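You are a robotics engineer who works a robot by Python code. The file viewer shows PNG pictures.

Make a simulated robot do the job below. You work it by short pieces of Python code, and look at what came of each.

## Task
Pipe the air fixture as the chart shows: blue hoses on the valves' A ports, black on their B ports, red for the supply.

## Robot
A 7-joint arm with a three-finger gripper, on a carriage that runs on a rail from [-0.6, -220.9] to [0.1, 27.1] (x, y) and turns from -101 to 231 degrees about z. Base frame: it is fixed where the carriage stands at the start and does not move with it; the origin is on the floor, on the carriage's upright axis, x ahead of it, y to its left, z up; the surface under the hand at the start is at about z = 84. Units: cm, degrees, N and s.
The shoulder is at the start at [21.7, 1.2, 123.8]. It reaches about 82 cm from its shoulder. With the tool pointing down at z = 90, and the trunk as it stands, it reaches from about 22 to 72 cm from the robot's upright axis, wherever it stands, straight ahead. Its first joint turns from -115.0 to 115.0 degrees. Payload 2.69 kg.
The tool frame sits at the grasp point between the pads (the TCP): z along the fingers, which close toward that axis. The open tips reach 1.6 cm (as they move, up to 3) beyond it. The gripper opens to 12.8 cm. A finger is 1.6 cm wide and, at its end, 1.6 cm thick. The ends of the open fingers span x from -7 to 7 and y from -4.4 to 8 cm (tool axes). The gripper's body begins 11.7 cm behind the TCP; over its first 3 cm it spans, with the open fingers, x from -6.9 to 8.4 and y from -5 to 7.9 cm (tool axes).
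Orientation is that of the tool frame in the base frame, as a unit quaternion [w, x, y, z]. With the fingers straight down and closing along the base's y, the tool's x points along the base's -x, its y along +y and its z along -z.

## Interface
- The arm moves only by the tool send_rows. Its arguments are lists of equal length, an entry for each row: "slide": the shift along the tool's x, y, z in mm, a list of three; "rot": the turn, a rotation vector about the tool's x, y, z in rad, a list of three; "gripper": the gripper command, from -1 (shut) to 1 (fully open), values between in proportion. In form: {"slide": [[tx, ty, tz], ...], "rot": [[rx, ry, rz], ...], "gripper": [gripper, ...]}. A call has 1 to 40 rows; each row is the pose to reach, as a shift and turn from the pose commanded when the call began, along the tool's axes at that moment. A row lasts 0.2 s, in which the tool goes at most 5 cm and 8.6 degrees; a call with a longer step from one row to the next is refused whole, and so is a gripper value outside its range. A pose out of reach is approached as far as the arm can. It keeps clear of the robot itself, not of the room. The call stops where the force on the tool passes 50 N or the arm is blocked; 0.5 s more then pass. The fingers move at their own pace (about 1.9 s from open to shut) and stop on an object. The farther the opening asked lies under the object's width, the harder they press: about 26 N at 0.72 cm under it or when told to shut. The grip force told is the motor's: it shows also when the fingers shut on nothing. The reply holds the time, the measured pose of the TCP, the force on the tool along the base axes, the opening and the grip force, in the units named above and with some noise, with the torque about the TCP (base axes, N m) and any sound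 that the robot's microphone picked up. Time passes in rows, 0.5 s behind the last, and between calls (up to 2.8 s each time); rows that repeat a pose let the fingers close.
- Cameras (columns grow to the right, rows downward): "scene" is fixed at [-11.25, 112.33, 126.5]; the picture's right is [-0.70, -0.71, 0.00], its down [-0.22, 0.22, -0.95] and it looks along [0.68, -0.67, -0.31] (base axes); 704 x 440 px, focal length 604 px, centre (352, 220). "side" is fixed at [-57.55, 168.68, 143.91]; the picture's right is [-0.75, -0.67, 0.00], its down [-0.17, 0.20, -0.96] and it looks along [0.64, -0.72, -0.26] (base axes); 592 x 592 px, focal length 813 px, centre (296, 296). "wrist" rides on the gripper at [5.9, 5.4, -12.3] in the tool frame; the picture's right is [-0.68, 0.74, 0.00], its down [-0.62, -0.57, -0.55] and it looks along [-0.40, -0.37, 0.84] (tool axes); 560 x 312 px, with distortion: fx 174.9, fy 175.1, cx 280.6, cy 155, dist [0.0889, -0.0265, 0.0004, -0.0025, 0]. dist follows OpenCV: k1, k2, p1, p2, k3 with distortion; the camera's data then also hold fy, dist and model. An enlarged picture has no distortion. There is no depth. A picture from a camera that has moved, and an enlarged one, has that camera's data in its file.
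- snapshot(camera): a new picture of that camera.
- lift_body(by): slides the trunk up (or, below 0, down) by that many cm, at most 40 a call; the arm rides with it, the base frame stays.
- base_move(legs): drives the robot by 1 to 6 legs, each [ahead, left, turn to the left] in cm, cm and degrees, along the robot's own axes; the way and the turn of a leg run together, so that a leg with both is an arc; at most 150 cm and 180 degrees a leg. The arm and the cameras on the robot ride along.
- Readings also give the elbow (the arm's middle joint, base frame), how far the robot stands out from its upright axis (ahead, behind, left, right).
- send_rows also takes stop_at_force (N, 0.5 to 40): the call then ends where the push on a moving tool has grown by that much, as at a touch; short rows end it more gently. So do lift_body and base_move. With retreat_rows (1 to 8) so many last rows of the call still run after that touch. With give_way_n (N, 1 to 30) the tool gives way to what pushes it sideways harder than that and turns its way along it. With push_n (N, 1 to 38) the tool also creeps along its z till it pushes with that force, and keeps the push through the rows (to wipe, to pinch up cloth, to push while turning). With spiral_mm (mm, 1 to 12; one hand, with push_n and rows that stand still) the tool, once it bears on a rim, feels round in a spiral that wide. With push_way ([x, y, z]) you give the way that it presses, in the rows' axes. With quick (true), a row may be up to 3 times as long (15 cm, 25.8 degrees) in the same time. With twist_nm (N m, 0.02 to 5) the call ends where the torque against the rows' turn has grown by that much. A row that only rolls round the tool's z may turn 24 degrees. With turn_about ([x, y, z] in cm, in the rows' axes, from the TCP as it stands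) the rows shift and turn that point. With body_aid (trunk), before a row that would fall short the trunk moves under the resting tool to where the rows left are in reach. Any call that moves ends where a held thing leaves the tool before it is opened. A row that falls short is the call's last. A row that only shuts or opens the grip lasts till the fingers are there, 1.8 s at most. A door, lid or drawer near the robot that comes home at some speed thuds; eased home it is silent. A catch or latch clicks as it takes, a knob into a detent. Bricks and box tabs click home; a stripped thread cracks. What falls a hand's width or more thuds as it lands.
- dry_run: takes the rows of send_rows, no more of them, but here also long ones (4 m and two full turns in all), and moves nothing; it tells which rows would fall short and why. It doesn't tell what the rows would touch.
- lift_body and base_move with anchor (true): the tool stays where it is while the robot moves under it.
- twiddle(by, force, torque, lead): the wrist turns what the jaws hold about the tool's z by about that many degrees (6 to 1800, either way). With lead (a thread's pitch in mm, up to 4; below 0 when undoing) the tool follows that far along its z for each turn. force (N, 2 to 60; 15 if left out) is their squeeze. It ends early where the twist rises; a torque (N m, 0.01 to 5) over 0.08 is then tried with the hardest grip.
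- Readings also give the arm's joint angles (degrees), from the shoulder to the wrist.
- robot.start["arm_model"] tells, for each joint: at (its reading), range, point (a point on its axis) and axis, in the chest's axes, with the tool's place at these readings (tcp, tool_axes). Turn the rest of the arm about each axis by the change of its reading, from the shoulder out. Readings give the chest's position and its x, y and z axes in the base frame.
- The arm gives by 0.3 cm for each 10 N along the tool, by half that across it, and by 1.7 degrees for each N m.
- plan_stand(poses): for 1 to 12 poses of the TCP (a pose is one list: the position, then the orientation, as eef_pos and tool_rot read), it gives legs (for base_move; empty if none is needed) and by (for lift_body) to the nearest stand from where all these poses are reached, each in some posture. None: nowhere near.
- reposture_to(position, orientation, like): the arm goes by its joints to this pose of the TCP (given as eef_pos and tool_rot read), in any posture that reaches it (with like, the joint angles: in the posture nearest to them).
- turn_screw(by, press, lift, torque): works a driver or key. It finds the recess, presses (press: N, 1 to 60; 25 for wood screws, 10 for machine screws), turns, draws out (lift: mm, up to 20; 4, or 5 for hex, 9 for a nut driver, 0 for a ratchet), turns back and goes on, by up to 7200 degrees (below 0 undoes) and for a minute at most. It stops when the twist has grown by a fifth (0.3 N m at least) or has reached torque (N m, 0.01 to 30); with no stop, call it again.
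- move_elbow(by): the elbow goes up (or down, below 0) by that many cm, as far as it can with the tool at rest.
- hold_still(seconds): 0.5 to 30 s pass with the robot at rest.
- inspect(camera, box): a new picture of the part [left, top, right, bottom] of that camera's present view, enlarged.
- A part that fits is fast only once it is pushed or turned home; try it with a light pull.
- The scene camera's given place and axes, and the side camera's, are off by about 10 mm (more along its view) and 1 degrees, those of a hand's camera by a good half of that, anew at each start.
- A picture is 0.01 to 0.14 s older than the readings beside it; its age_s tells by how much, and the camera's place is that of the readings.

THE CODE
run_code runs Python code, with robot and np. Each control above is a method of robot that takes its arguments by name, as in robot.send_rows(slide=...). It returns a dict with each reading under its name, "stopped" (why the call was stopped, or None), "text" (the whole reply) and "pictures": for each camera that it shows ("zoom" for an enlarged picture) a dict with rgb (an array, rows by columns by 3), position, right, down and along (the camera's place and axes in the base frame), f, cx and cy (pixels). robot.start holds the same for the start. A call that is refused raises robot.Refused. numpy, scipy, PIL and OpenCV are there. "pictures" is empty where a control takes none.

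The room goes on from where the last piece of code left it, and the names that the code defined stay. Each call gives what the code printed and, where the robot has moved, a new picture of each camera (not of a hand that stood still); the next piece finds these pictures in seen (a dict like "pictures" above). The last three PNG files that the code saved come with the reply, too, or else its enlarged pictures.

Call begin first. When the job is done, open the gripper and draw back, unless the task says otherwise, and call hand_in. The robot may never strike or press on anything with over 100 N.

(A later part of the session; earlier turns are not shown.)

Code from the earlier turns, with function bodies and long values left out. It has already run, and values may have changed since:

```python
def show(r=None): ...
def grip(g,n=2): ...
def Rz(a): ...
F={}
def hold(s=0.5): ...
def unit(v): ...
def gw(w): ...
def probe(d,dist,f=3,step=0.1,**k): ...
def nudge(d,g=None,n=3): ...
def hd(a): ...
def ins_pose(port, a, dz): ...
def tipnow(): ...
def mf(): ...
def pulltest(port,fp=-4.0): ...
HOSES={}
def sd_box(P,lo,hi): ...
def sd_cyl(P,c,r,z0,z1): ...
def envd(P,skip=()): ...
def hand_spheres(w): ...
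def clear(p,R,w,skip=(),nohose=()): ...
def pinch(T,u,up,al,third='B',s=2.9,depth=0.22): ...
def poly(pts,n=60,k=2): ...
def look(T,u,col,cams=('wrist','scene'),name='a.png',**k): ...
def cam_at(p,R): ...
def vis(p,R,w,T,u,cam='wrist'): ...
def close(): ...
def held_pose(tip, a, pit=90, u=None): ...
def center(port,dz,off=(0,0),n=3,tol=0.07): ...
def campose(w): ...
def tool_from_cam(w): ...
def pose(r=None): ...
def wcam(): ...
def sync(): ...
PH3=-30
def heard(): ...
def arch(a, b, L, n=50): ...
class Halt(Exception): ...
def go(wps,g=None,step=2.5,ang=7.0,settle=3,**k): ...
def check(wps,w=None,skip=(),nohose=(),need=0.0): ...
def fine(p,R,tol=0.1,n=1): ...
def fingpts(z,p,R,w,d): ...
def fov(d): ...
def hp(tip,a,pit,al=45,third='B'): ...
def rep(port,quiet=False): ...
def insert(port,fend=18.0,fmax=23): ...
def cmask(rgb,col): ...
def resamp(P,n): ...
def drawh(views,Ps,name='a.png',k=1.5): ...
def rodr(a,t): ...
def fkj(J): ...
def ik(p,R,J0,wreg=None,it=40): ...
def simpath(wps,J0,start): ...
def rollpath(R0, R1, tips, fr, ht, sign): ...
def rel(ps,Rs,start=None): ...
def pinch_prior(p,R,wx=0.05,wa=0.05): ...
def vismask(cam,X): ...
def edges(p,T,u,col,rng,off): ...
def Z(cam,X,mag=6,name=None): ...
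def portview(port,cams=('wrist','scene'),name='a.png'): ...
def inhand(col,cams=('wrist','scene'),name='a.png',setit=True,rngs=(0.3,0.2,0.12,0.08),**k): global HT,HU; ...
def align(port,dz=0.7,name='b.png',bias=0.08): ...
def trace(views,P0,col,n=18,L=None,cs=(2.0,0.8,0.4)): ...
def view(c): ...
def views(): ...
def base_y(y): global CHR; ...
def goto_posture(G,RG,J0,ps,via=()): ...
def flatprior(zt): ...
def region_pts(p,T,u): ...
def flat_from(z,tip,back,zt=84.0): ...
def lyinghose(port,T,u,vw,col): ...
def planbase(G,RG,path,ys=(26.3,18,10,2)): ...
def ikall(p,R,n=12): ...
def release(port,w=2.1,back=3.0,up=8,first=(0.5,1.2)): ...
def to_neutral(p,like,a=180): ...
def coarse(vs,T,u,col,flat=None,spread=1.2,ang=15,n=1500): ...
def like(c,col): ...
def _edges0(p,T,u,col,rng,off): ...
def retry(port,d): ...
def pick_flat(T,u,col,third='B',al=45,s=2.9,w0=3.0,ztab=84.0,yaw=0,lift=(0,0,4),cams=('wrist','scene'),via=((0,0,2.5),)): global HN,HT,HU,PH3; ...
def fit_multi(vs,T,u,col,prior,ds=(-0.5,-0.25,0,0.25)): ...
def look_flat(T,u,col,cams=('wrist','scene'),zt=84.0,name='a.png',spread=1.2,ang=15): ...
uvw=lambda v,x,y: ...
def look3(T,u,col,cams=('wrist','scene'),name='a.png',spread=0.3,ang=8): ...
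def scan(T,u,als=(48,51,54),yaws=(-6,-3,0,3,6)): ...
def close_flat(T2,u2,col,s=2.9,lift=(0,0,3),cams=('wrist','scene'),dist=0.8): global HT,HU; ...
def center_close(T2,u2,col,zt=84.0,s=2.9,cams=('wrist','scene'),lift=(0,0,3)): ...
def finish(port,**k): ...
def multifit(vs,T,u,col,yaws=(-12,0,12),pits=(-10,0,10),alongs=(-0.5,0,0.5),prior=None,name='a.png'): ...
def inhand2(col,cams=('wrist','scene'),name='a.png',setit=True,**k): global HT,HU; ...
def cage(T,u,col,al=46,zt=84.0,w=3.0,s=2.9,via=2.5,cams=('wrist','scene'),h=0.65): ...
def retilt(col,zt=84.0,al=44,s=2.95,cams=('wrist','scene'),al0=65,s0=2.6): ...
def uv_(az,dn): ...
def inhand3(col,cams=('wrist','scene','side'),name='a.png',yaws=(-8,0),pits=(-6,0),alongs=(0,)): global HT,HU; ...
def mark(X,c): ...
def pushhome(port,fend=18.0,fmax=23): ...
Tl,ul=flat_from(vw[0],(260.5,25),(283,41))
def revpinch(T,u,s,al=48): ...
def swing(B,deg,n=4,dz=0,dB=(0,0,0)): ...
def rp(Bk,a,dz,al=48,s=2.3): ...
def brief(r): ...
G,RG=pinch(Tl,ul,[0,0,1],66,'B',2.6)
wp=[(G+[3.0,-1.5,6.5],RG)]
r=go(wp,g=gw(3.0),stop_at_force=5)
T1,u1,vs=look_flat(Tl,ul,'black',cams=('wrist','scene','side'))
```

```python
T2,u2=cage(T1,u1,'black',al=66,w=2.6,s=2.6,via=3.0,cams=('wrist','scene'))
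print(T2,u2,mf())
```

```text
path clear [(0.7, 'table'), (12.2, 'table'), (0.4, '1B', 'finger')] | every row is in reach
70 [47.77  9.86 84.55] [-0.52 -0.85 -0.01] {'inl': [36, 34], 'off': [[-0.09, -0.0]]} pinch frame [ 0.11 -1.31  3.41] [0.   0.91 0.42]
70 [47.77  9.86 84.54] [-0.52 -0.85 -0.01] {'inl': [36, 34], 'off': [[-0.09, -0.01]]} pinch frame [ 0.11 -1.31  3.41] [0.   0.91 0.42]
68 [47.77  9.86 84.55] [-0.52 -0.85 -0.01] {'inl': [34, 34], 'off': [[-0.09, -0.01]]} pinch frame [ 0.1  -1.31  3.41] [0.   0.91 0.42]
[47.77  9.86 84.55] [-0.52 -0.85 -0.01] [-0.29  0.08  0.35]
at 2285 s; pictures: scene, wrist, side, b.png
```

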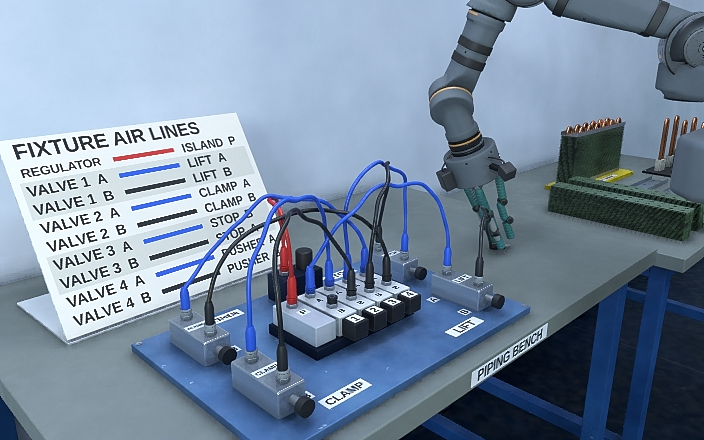

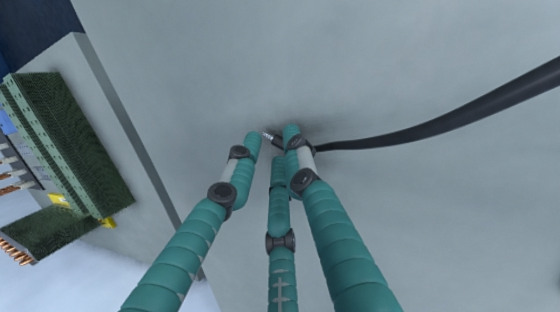

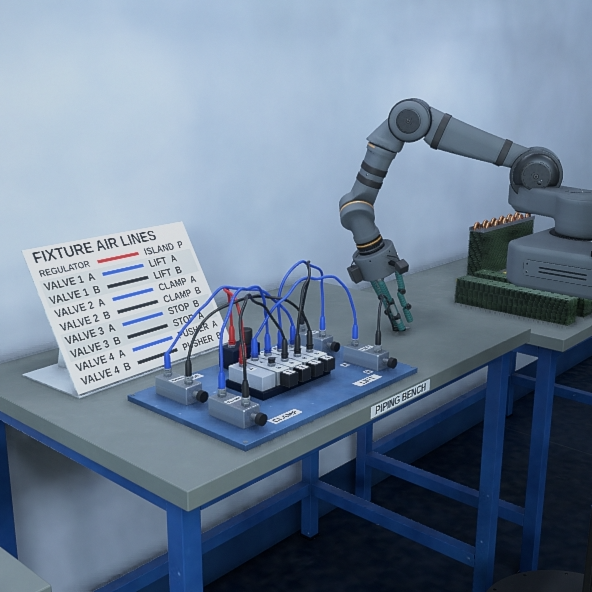

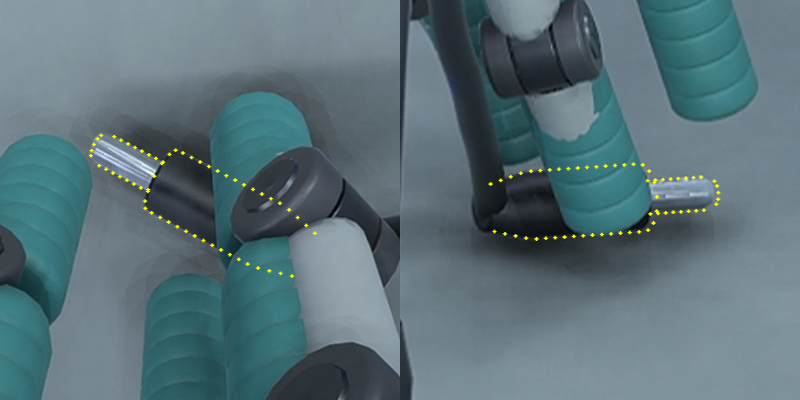

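```python
HOSE1B=HOSES.pop('1B')
_=center_close(T2,u2,'black',s=2.6,lift=(0,0,1.2))
print(tipnow(),mf())
```

```text
centre by [ 0.05 -0.13  0.  ] height 0.8387601035081786
touch [49.28 12.46 87.27] [0.63 0.37 0.08]
t 2291.4 p [49.34 12.58 87.26] z [-0.21 -0.35 -0.91] y [-0.5   0.84 -0.21] F [0.7, 1.4, 1.0] T [0.01, -0.01, 0.0] w 1.6 ff 26.1 J [19.3, -45.3, 63.1, 97.1, -31.8, 48.9, 2.0] stop None {}
tip [47.76  9.95 85.77] u [-0.51 -0.86 -0.01] {'inl': [20, 27], 'off': [[-0.14, -0.04]]} | pinch pt [-0.01 -0.96  2.47] u [0.02 0.91 0.42] angle 65.3 moved [-0.04 -0.02 -0.03]
(array([47.76,  9.95, 85.77]), array([-0.51, -0.86, -0.01])) [-0.22  0.22  0.17]
at 2293 s; pictures: scene, wrist, side, a.png
```

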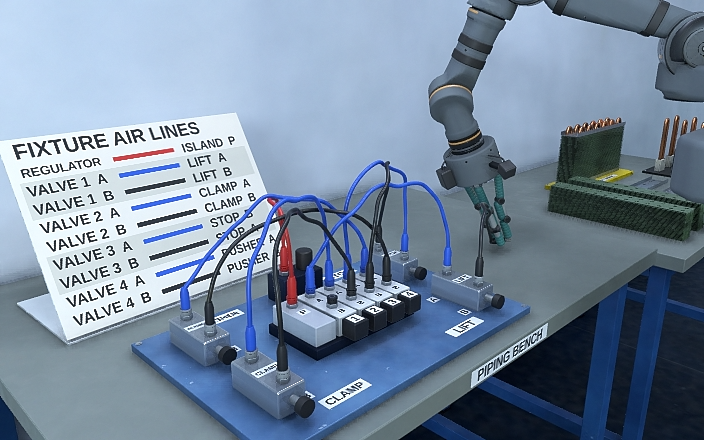

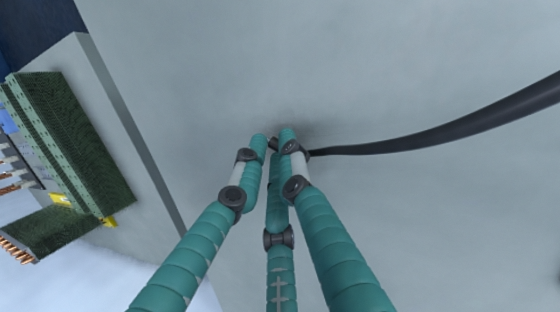

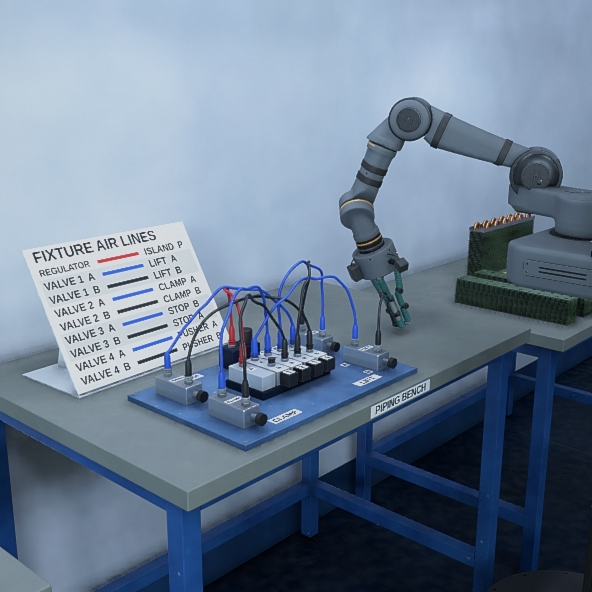

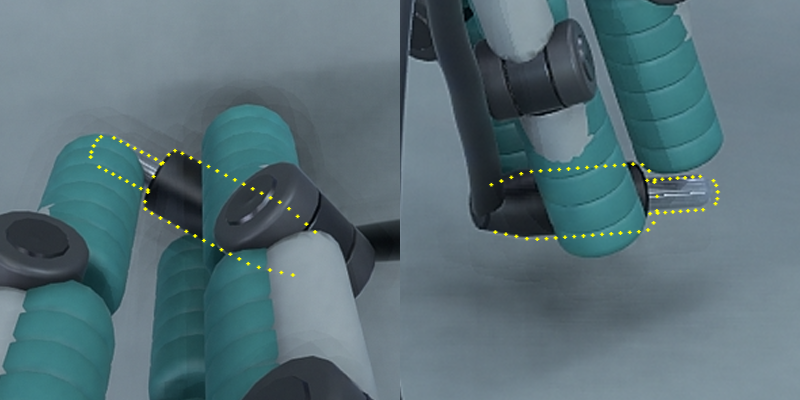

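```python
sync();T,u=tipnow();B=T-4.4*u
wp=swing(B,58,n=6,dB=1.5*hd(297))
check(wp,1.6); r=go(wp,step=0.6,ang=4,stop_at_force=5); hold(); brief(r); print(tipnow(),mf())
_=inhand('black',setit=False)
```

```text
path clear [(1.19, 'table'), (12.6, 'table'), (13.7, '3A', 'body')] | every row is in reach
None ['wrist_force: [0.1, -1.0, 0.8]', 'mean force: [0.13, -0.14, -0.08]', 'width: 1.6', 'finger_force: 25.9', 'joint angles: [32.5, -67.8, 56.8, 113.6, -69.6, 31.4, 1.1]']
(array([52.83,  8.53, 85.75]), array([ 0.46, -0.89, -0.01])) [-0.29  0.02 -0.54]
tip [52.78  8.38 85.69] u [ 0.47 -0.88 -0.03] {'inl': [21, 24], 'off': [[-0.05, -0.01]]} | pinch pt [ 0.01 -0.97  2.54] u [0.03 0.9  0.43] angle 64.3 moved [-0.05 -0.03  0.12]
at 2297 s; pictures: scene, wrist, side, a.png
```

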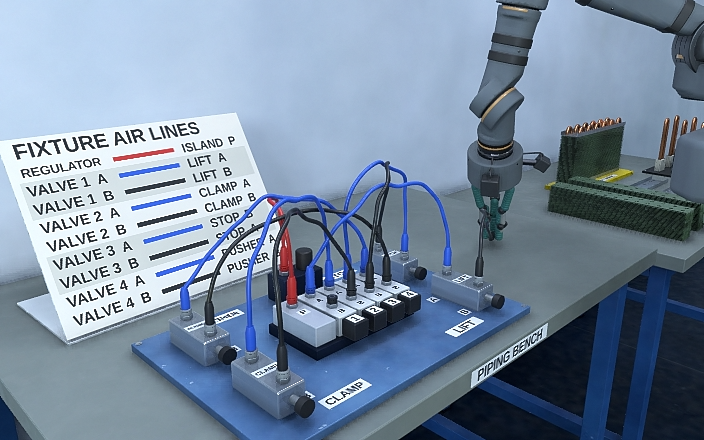

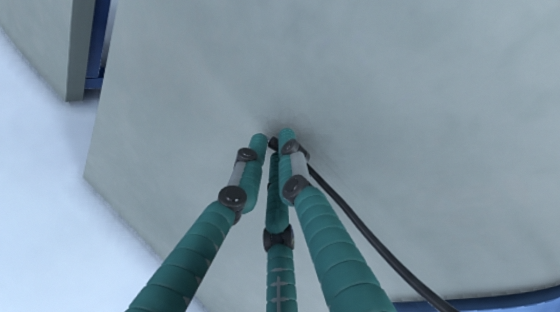

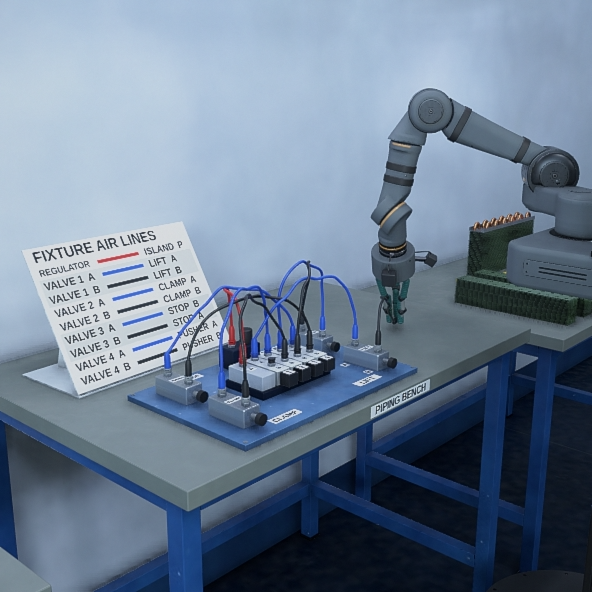

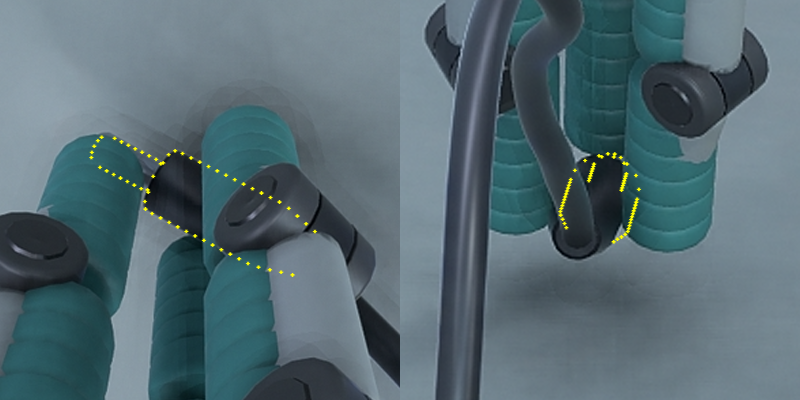

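```python
nudge([0,0,-0.75]);sync();print(tipnow(),mf())
T3,u3=retilt('black',cams=('wrist','side'))
print(T3,u3,mf())
```

```text
(array([52.87,  8.3 , 85.01]), array([ 0.46, -0.89, -0.01])) [ 0.39 -0.12  0.17]
path clear [(0.17, 'table'), (6.6, 'table'), (7.0, '1A', 'body')] | every row is in reach
t 2306.7 p [50.64 12.33 87.33] z [ 0.33 -0.64 -0.7 ] y [-0.93 -0.09 -0.36] F [-0.6, -0.7, -0.6] T [0.02, 0.0, 0.01] w 2.07 ff 0.1 J [24.2, -75.0, 70.5, 105.1, -77.4, 55.6, 10.2] stop None {}
54 [52.08  9.06 84.49] [ 0.33 -0.94 -0.02] {'inl': [17, 37], 'off': [[-0.07, -0.02]]} pinch frame [ 0.26 -1.57  2.34] [-0.14  0.67  0.72]
41 [52.5   8.93 84.48] [ 0.43 -0.9  -0.03] {'inl': [8, 33], 'off': [[-0.04, 0.03]]} pinch frame [ 0.24 -1.38  2.55] [-0.03  0.68  0.73]
36 [52.6   9.44 84.53] [ 0.65 -0.76 -0.02] {'inl': [11, 25], 'off': [[-0.05, -0.01]]} pinch frame [-0.16 -1.59  2.29] [0.22 0.67 0.71]
[52.08  9.06 84.49] [ 0.33 -0.94 -0.02] [ 0.23 -0.11 -0.03]
at 2307 s; pictures: scene, wrist, side, a.png
```

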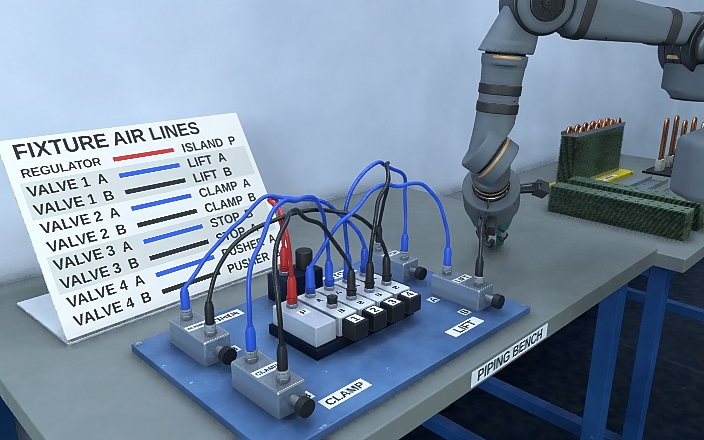

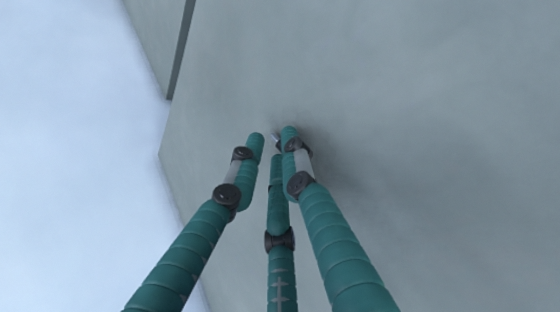

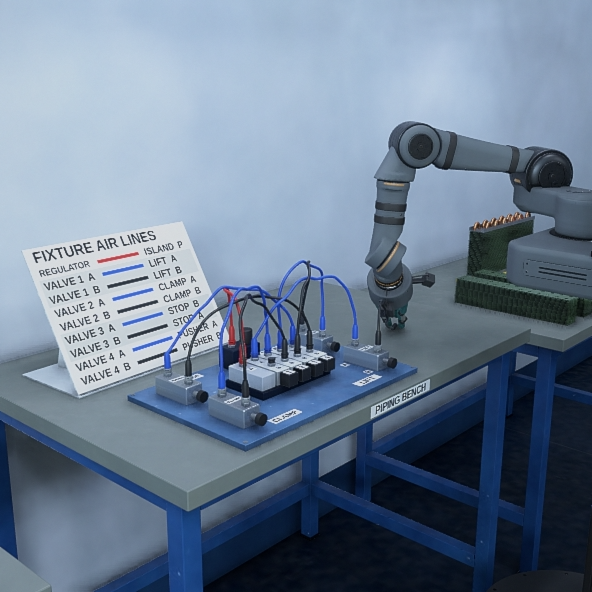

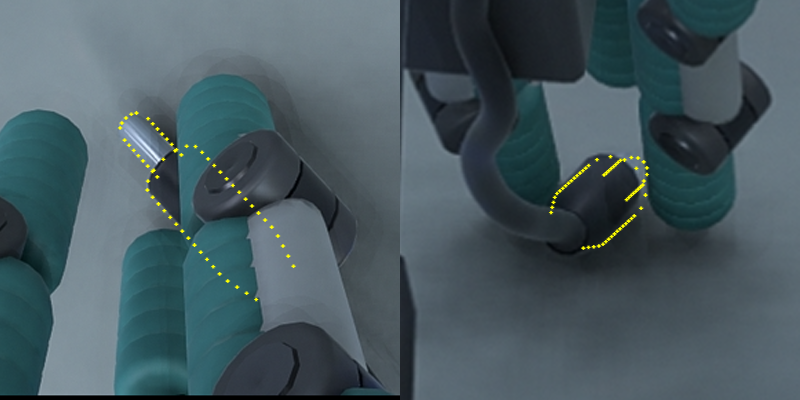

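```python
def refollow(T,u,col,al=44,s=2.95,cams=('wrist','side'),w=2.05,zt=84.0):
    T=T.copy();T[2]=zt+0.6;u=unit([u[0],u[1],0]);sync()
    G,RG=pinch(T,u,[0,0,1],al,'B',s);wp=[(G+[0,0,0.28],RG)]
    check(wp,w);go(wp,step=0.3,ang=2,stop_at_force=4);hold(0.5);show()
    vs=[Z(c,T-2.2*u,4 if c=='wrist' else 6) for c in cams]
    return multifit(vs,T,u,col,yaws=(-8,0,8),pits=(0,),alongs=(-0.5,0,0.5),prior=flatprior(zt))
T4,u4=refollow(T3,u3,'black')
print(T4,u4,mf())
```

```text
path clear [(0.15, 'table'), (6.6, 'table'), (5.3, '1A', 'body')] | every row is in reach
t 2309.0 p [50.74 13.4  87.46] z [ 0.24 -0.68 -0.69] y [-0.93  0.04 -0.36] F [0.1, 0.1, 0.1] T [0.05, 0.02, 0.0] w 2.07 ff 0.1 J [18.0, -66.8, 71.8, 99.1, -69.2, 59.9, 3.9] stop None {}
40 [52.22 10.04 84.53] [ 0.45 -0.9  -0.01] {'inl': [9, 31], 'off': [[-0.07, 0.01]]} pinch frame [-0.04 -1.46  2.51] [0.13 0.68 0.72]
31 [51.65  9.34 84.62] [ 0.19 -0.98  0.01] {'inl': [10, 21], 'off': [[0.0, 0.0]]} pinch frame [-0.02 -1.1   2.83] [-0.15  0.69  0.71]
27 [52.48  9.31 84.6 ] [ 0.42 -0.91 -0.  ] {'inl': [6, 21], 'off': [[0.02, 0.01]]} pinch frame [ 0.05 -0.91  3.03] [0.1  0.69 0.72]
[52.22 10.04 84.53] [ 0.45 -0.9  -0.01] [ 0.1  -0.25  0.01]
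at 2309 s; pictures: scene, wrist, side, a.png
```

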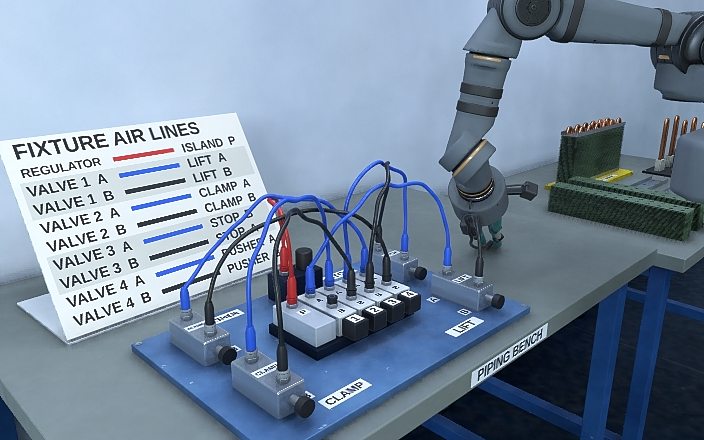

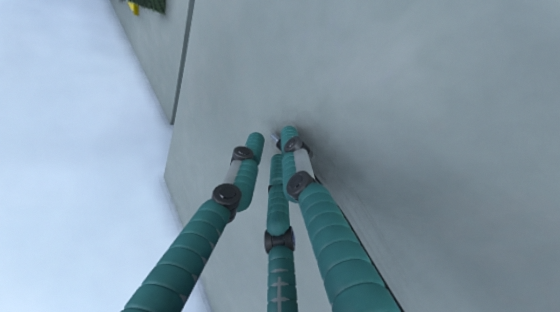

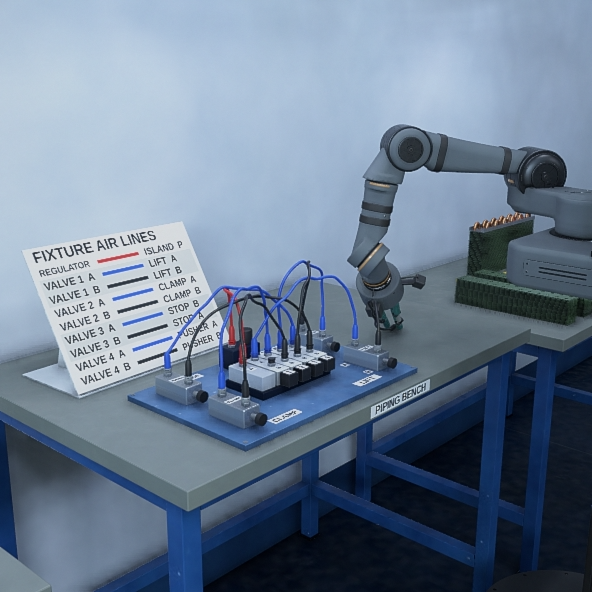

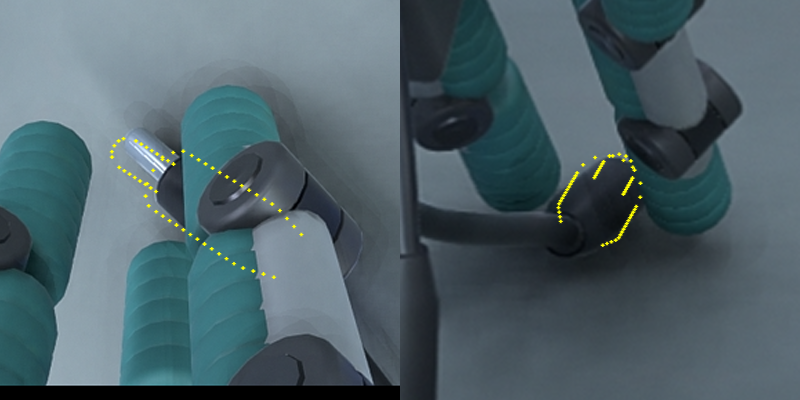

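```python
z=robot.inspect(camera='side',box=[345,255,435,355])
z=robot.inspect(camera='scene',box=[430,160,560,290])
z=robot.inspect(camera='wrist',box=[230,100,350,200])
vs=[Z(c,T4-2.2*u4,4 if c=='wrist' else 6) for c in ('wrist','side')]
T5,u5=multifit(vs,np.array([51.8,10.0,84.6]),hd(282),'black',yaws=(-6,0,6),pits=(0,),alongs=(-0.3,0,0.3),prior=flatprior(84.0),name='c.png')
```

```text
61 [51.77 10.14 84.58] [ 0.32 -0.95 -0.01] {'inl': [24, 37], 'off': [[-0.03, -0.03]]} pinch frame [-0.05 -1.62  2.29] [-0.01  0.69  0.72]
61 [51.8  10.14 84.56] [ 0.33 -0.94 -0.01] {'inl': [23, 38], 'off': [[-0.07, -0.02]]} pinch frame [-0.05 -1.63  2.32] [0.   0.69 0.72]
59 [51.78 10.14 84.58] [ 0.32 -0.95 -0.01] {'inl': [23, 36], 'off': [[-0.04, -0.03]]} pinch frame [-0.05 -1.62  2.29] [-0.    0.69  0.72]
at 2309 s; pictures: c.png
```

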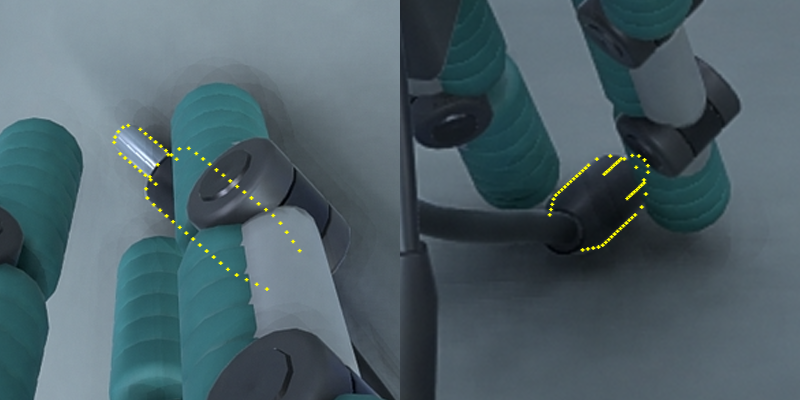

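```python
from PIL import Image
a=robot.inspect(camera='side',box=[340,255,440,355])['pictures']['zoom']['rgb']
b=robot.inspect(camera='scene',box=[425,165,555,295])['pictures']['zoom']['rgb']
a=Image.fromarray(a).resize((700,700));b=Image.fromarray(b);b=b.resize((int(700*b.width/b.height),700))
im=Image.new('RGB',(a.width+b.width,700));im.paste(a,(0,0));im.paste(b,(700,0));im.save('a.png')
```

```text
at 2309 s; pictures: a.png
```

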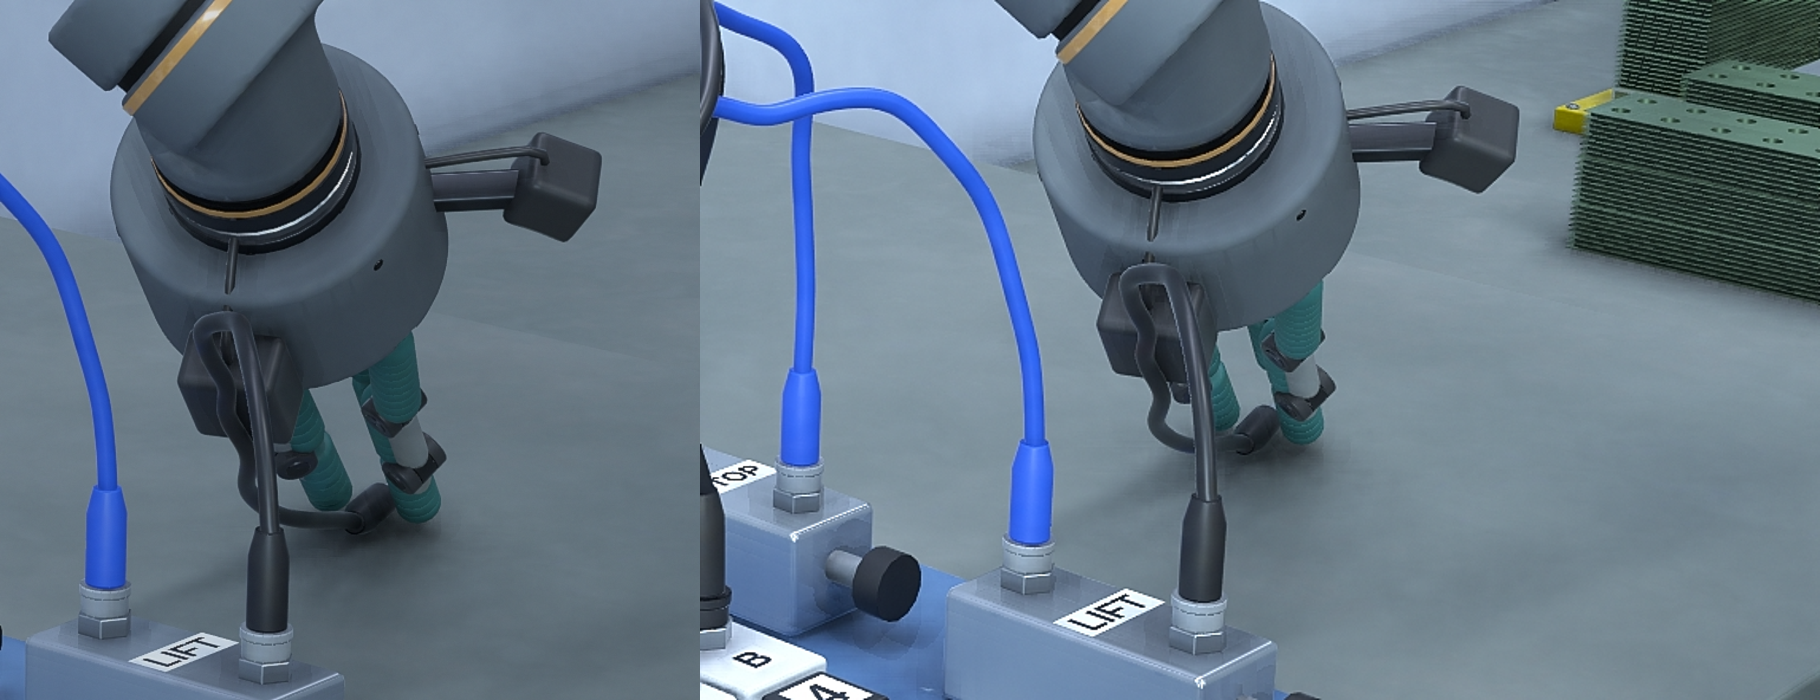

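```python
def tilt_to(T,u,al0,al1,s0,s1,n=5,w=2.05,dz=0.28):
    T=T.copy();T[2]=84.6;u=unit([u[0],u[1],0]);sync()
    wp=[(lambda g:(g[0]+[0,0,dz],g[1]))(pinch(T,u,[0,0,1],a,'B',ss)) for a,ss in zip(np.linspace(al0,al1,n+1)[1:],np.linspace(s0,s1,n+1)[1:])]
    check(wp,w);go(wp,g=gw(w),step=0.3,ang=2,stop_at_force=4);hold(0.5)
def refit(T,u,cams=('wrist','side'),yaws=(-8,0,8),alongs=(-0.8,-0.4,0,0.4,0.8)):
    vs=[Z(c,T-2.2*u,4 if c=='wrist' else 6) for c in cams]
    return multifit(vs,T,u,'black',yaws=yaws,pits=(0,),alongs=alongs,prior=flatprior(84.0))
tilt_to(T3,u3,44,62,2.95,2.95)
T6,u6=refit(T5+0.5*u5,u5)
```

```text
path clear [(0.2, 'table'), (7.6, 'table'), (7.2, '1A', 'body')] | every row is in reach
64 [51.63  9.8  84.57] [ 0.22 -0.97 -0.  ] {'inl': [30, 34], 'off': [[-0.05, -0.0]]} pinch frame [ 0.18 -1.72  2.56] [-0.11  0.88  0.47]
63 [51.63  9.8  84.57] [ 0.22 -0.97 -0.  ] {'inl': [30, 33], 'off': [[-0.05, -0.01]]} pinch frame [ 0.18 -1.72  2.56] [-0.11  0.87  0.47]
63 [51.64  9.8  84.57] [ 0.23 -0.97 -0.  ] {'inl': [30, 33], 'off': [[-0.06, -0.0]]} pinch frame [ 0.18 -1.72  2.57] [-0.11  0.88  0.47]
at 2312 s; pictures: scene, wrist, side, a.png
```

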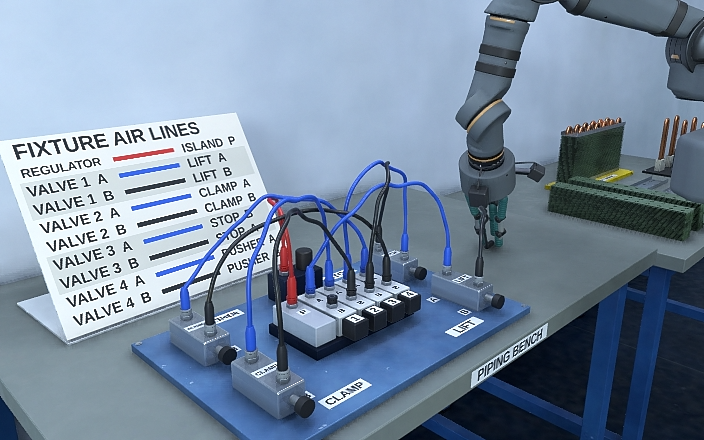

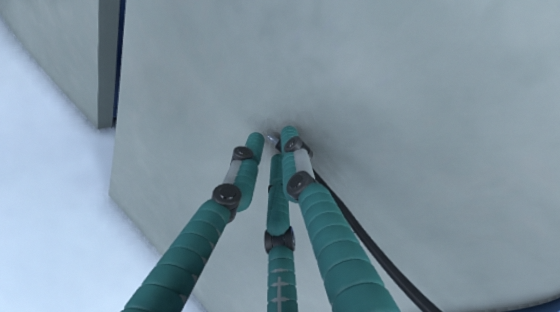

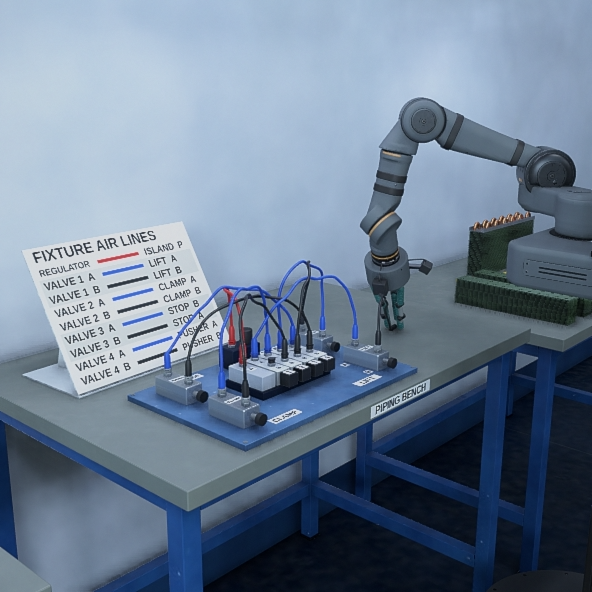

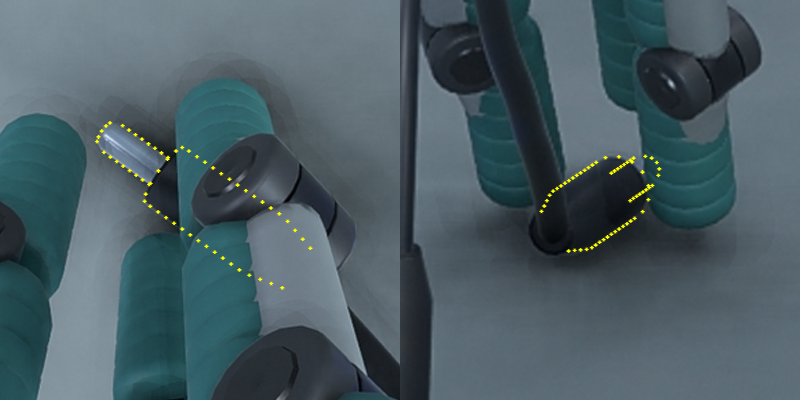

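```python
uu=hd(285)
Tq=(T6-2.9*u6)+2.9*uu
tilt_to(Tq,uu,62,62,2.3,3.55,n=3)
T7,u7=refit(T6,u6,alongs=(-0.4,0,0.4),yaws=(0,))
tilt_to(Tq,uu,62,45,3.55,3.55,n=5)
T8,u8=refit(T7-0.3*u7,u7)
```

```text
path clear [(0.34, 'table'), (11.0, 'table'), (11.9, '3A', 'body')] | every row is in reach
47 [51.61  9.76 84.56] [ 0.22 -0.97 -0.01] {'inl': [32, 15], 'off': [[-0.01, -0.01]]} pinch frame [ 0.07 -0.39  3.26] [-0.03  0.88  0.48]
46 [51.63  9.78 84.52] [ 0.23 -0.97 -0.02] {'inl': [31, 15], 'off': [[-0.01, -0.02]]} pinch frame [ 0.07 -0.41  3.25] [-0.03  0.87  0.49]
34 [51.73  9.29 84.57] [ 0.23 -0.97 -0.  ] {'inl': [22, 12], 'off': [[-0.0, -0.0]]} pinch frame [0.05 0.03 3.49] [-0.03  0.88  0.47]
path clear [(0.17, 'table'), (6.9, 'table'), (4.3, '3A', 'body')] | every row is in reach
54 [51.51  9.78 84.6 ] [ 0.21 -0.98 -0.  ] {'inl': [42, 12], 'off': [[-0.03, -0.04]]} pinch frame [-0.02 -0.4   3.58] [-0.06  0.71  0.7 ]
52 [51.5   9.78 84.6 ] [ 0.21 -0.98 -0.  ] {'inl': [41, 11], 'off': [[-0.03, -0.04]]} pinch frame [-0.02 -0.4   3.57] [-0.06  0.71  0.7 ]
49 [51.51  9.77 84.59] [ 0.21 -0.98 -0.  ] {'inl': [41, 8], 'off': [[-0.02, -0.04]]} pinch frame [-0.02 -0.4   3.58] [-0.06  0.71  0.7 ]
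at 2318 s; pictures: scene, wrist, side, a.png
```

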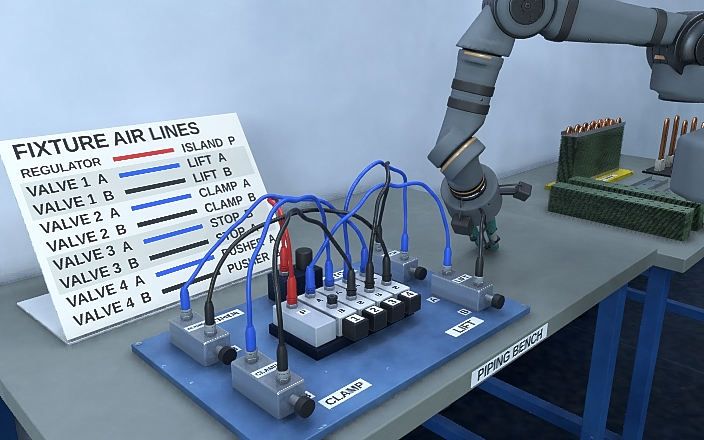

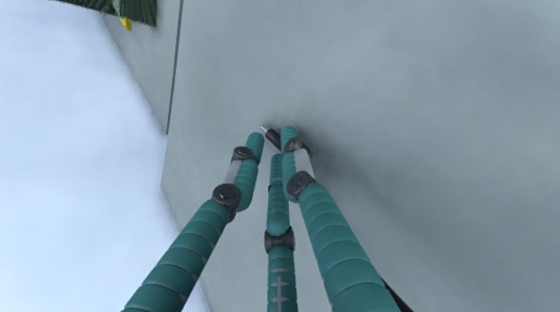

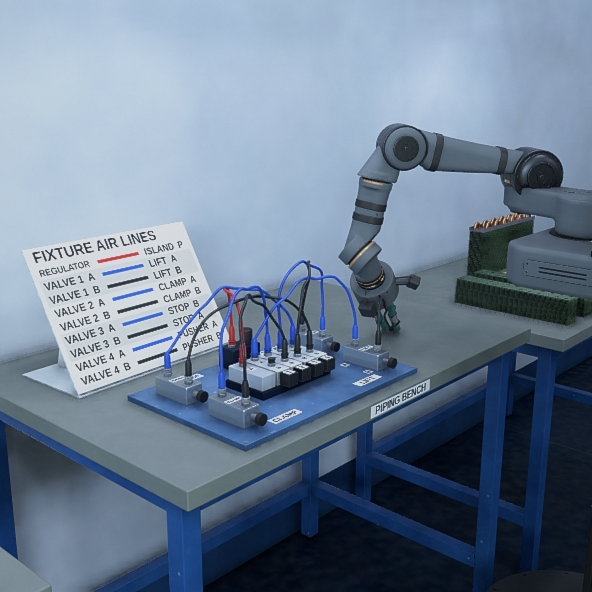

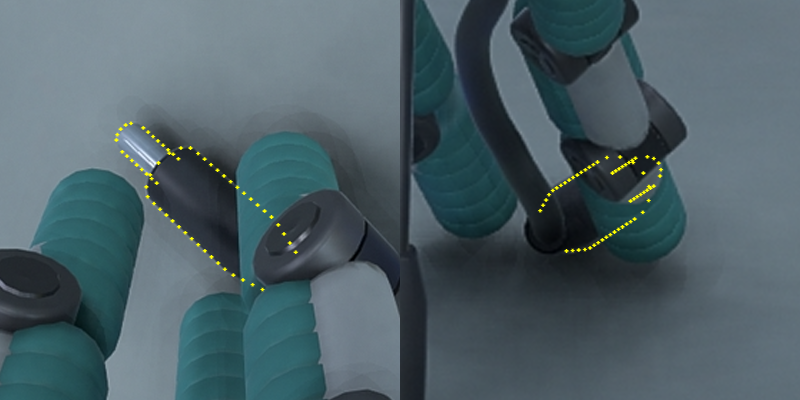

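```python
_=center_close(T8,u8,'black',s=2.95,cams=('wrist',),lift=(0,0,3))
print(tipnow(),mf())
```

```text
centre by [ 0.2  -0.79  0.  ] height 0.3489166855370911
touch [50.66 13.96 87.24] [ 0.05 -0.21  2.86]
t 2322.7 p [50.72 13.91 87.12] z [ 0.19 -0.68 -0.71] y [-0.93  0.11 -0.35] F [-0.7, 0.6, -0.3] T [0.0, -0.01, 0.01] w 1.65 ff 25.9 J [15.1, -62.4, 71.8, 97.6, -65.8, 59.7, 2.5] stop None {}
tip [51.73 10.19 87.76] u [ 0.29 -0.96  0.03] {'inl': [11], 'off': []} | pinch pt [ 0.   -1.09  2.58] u [0.02 0.73 0.68] angle 47.2 moved [-0.26 -0.12 -0.2 ]
(array([51.73, 10.19, 87.76]), array([ 0.29, -0.96,  0.03])) [-0.22 -0.04  0.1 ]
at 2324 s; pictures: scene, wrist, side, a.png
```

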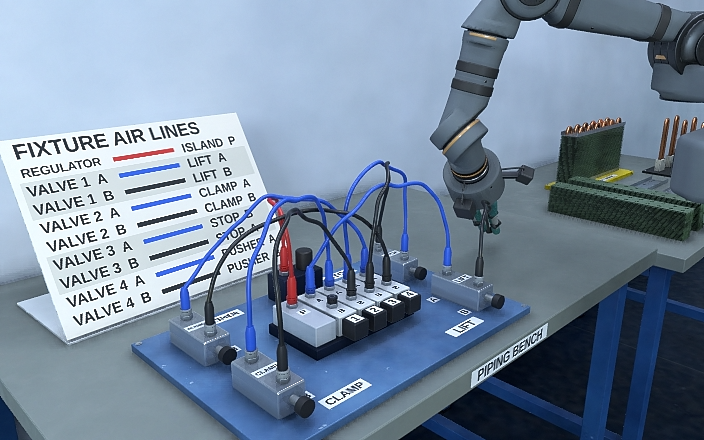

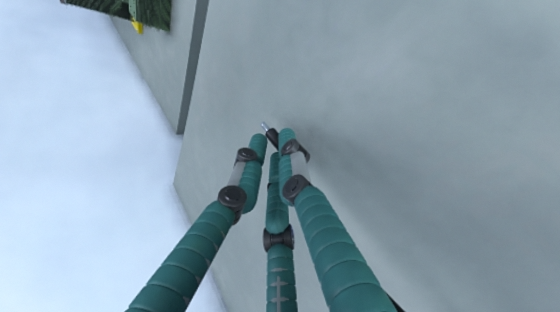

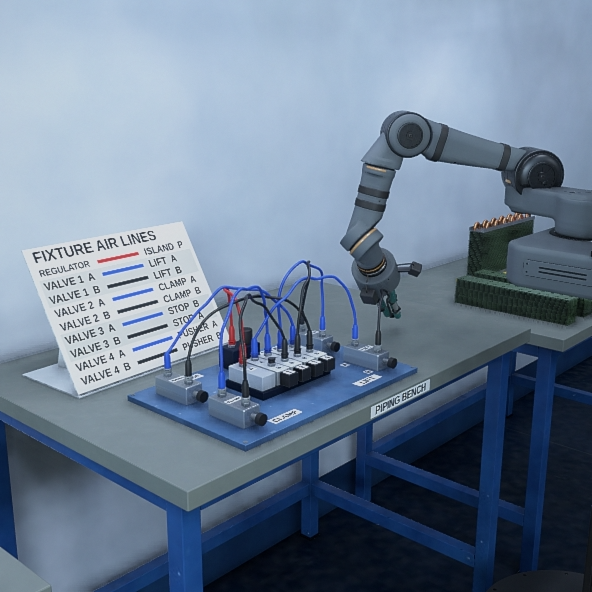

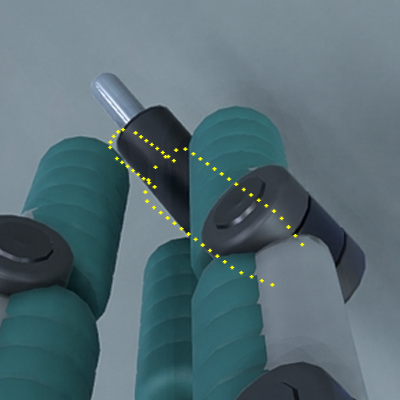

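```python
sync();T,u=tipnow();p,R=pose()
vs=[Z(c,T-1.8*u,4 if c=='wrist' else 6) for c in ('wrist','side')]
Tn,un=multifit(vs,T+0.9*u,u,'black',prior=pinch_prior(p,R,0.1,0.25),yaws=(-8,0),pits=(-16,-8,0,8),alongs=(-0.3,0,0.3))
print(Tn,un)
```

```text
50 [51.36  9.04 87.58] [ 0.08 -1.   -0.01] {'inl': [37, 13], 'off': [[-0.05, -0.01]]} pinch frame [-0.05 -0.37  3.36] [-0.19  0.69  0.7 ]
50 [51.36  9.04 87.58] [ 0.08 -1.   -0.01] {'inl': [37, 13], 'off': [[-0.04, -0.01]]} pinch frame [-0.05 -0.37  3.36] [-0.19  0.69  0.7 ]
45 [51.42  9.04 87.48] [ 0.1  -0.99 -0.05] {'inl': [36, 9], 'off': [[-0.0, -0.02]]} pinch frame [-0.07 -0.35  3.35] [-0.16  0.66  0.73]
[51.36  9.04 87.58] [ 0.08 -1.   -0.01]
at 2324 s; pictures: a.png
```

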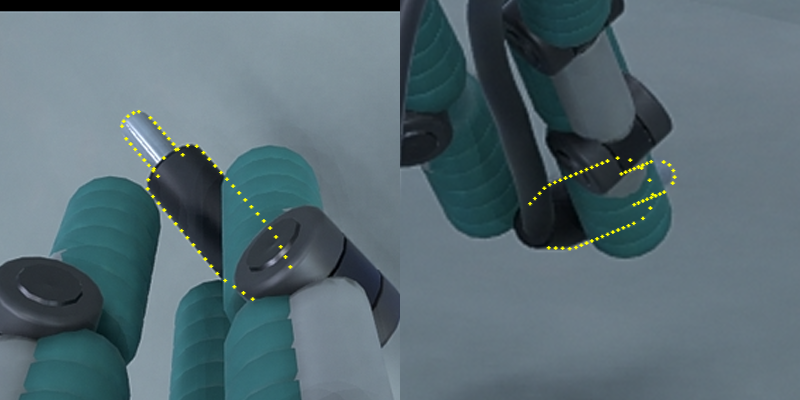

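```python
p,R=sync();HT=R.T@(Tn-p);HU=R.T@un
nudge([0,0,-2.4],n=5);probe([0,0,-1],0.9,2.0,0.06);nudge([0,0,0.12]);sync();print(tipnow(),mf())
T,u=tipnow();grip(gw(2.05),2);hold()
p,R=sync();Q=R@Rz(PH3-90);pp=p+Q@np.array([0,-0.77,2.72]);print('pinch pt',pp)
uu=hd(285);Tq=pp+2.95*uu
tilt_to(Tq,uu,45,62,2.95,2.95,n=5)
T9,u9=refit(np.array([51.45,9.4,84.6]),hd(279),yaws=(-5,0,5),alongs=(-0.4,0,0.4))
```

```text
(array([51.33,  8.87, 84.53]), array([ 0.08, -1.  , -0.01])) [ 0.26 -0.41 -0.35]
pinch pt [50.96 12.49 84.75]
path clear [(0.21, 'table'), (7.8, 'table'), (6.2, '3A', 'body')] | every row is in reach
55 [51.22  9.08 84.59] [ 0.09 -1.   -0.  ] {'inl': [43, 12], 'off': [[-0.02, -0.03]]} pinch frame [-0.27 -0.39  3.29] [-0.17  0.87  0.47]
55 [51.22  9.08 84.59] [ 0.09 -1.   -0.  ] {'inl': [43, 12], 'off': [[-0.02, -0.03]]} pinch frame [-0.26 -0.39  3.29] [-0.17  0.87  0.47]
55 [51.23  9.09 84.58] [ 0.1  -1.   -0.01] {'inl': [44, 11], 'off': [[-0.02, -0.03]]} pinch frame [-0.26 -0.4   3.29] [-0.16  0.87  0.47]
at 2334 s; pictures: scene, wrist, side, a.png
```

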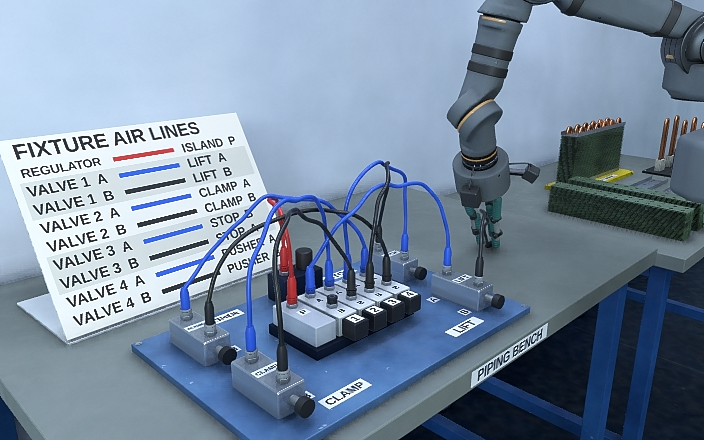

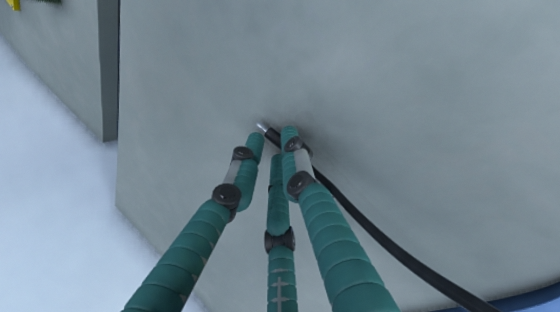

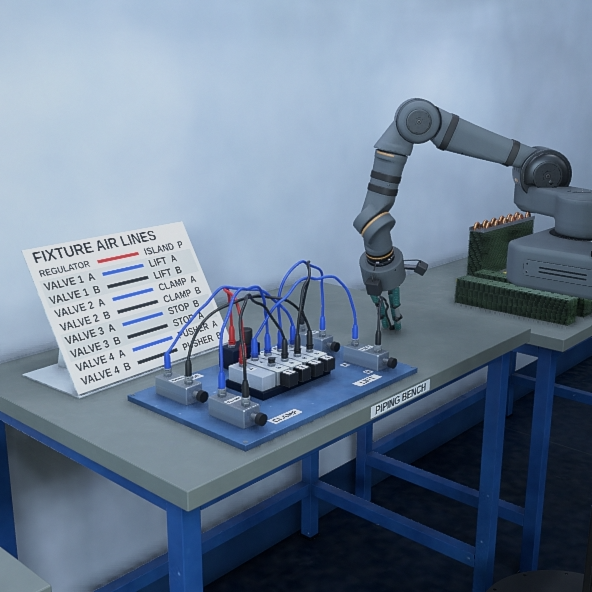

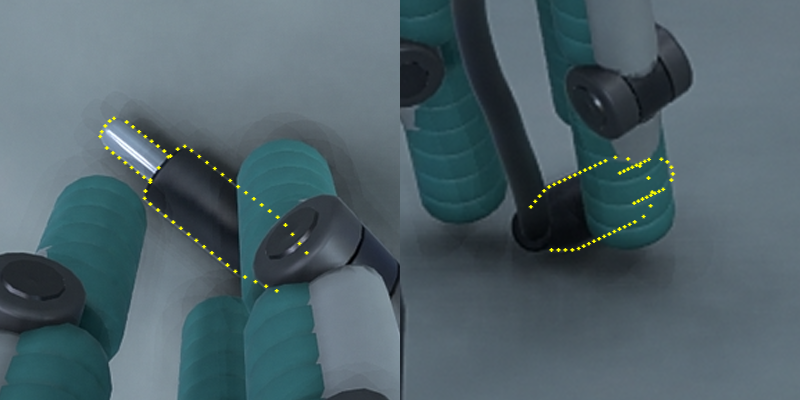

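```python
uu=hd(276.5);Tq=(T9-2.9*u9)+2.9*uu
tilt_to(Tq,uu,62,62,3.4,2.9,n=3)
tilt_to(Tq,uu,62,45,2.9,2.9,n=5)
T10,u10=refit(T9,u9,yaws=(-5,0,5),alongs=(-0.5,0,0.5))
```

```text
path clear [(0.34, 'table'), (11.0, 'table'), (12.2, '3A', 'body')] | every row is in reach
path clear [(0.17, 'table'), (6.9, 'table'), (3.7, '3A', 'body')] | every row is in reach
46 [51.29  9.22 84.62] [ 0.09 -1.    0.  ] {'inl': [35, 11], 'off': [[-0.01, -0.03]]} pinch frame [ 0.06 -0.97  2.85] [-0.01  0.71  0.71]
46 [51.33  9.22 84.58] [ 0.11 -0.99 -0.01] {'inl': [33, 13], 'off': [[-0.01, -0.03]]} pinch frame [ 0.06 -0.97  2.85] [-0.    0.7   0.71]
44 [51.3   9.21 84.61] [ 0.1 -1.   0. ] {'inl': [33, 11], 'off': [[-0.01, -0.03]]} pinch frame [ 0.06 -0.96  2.85] [-0.01  0.71  0.71]
at 2340 s; pictures: scene, wrist, side, a.png
```

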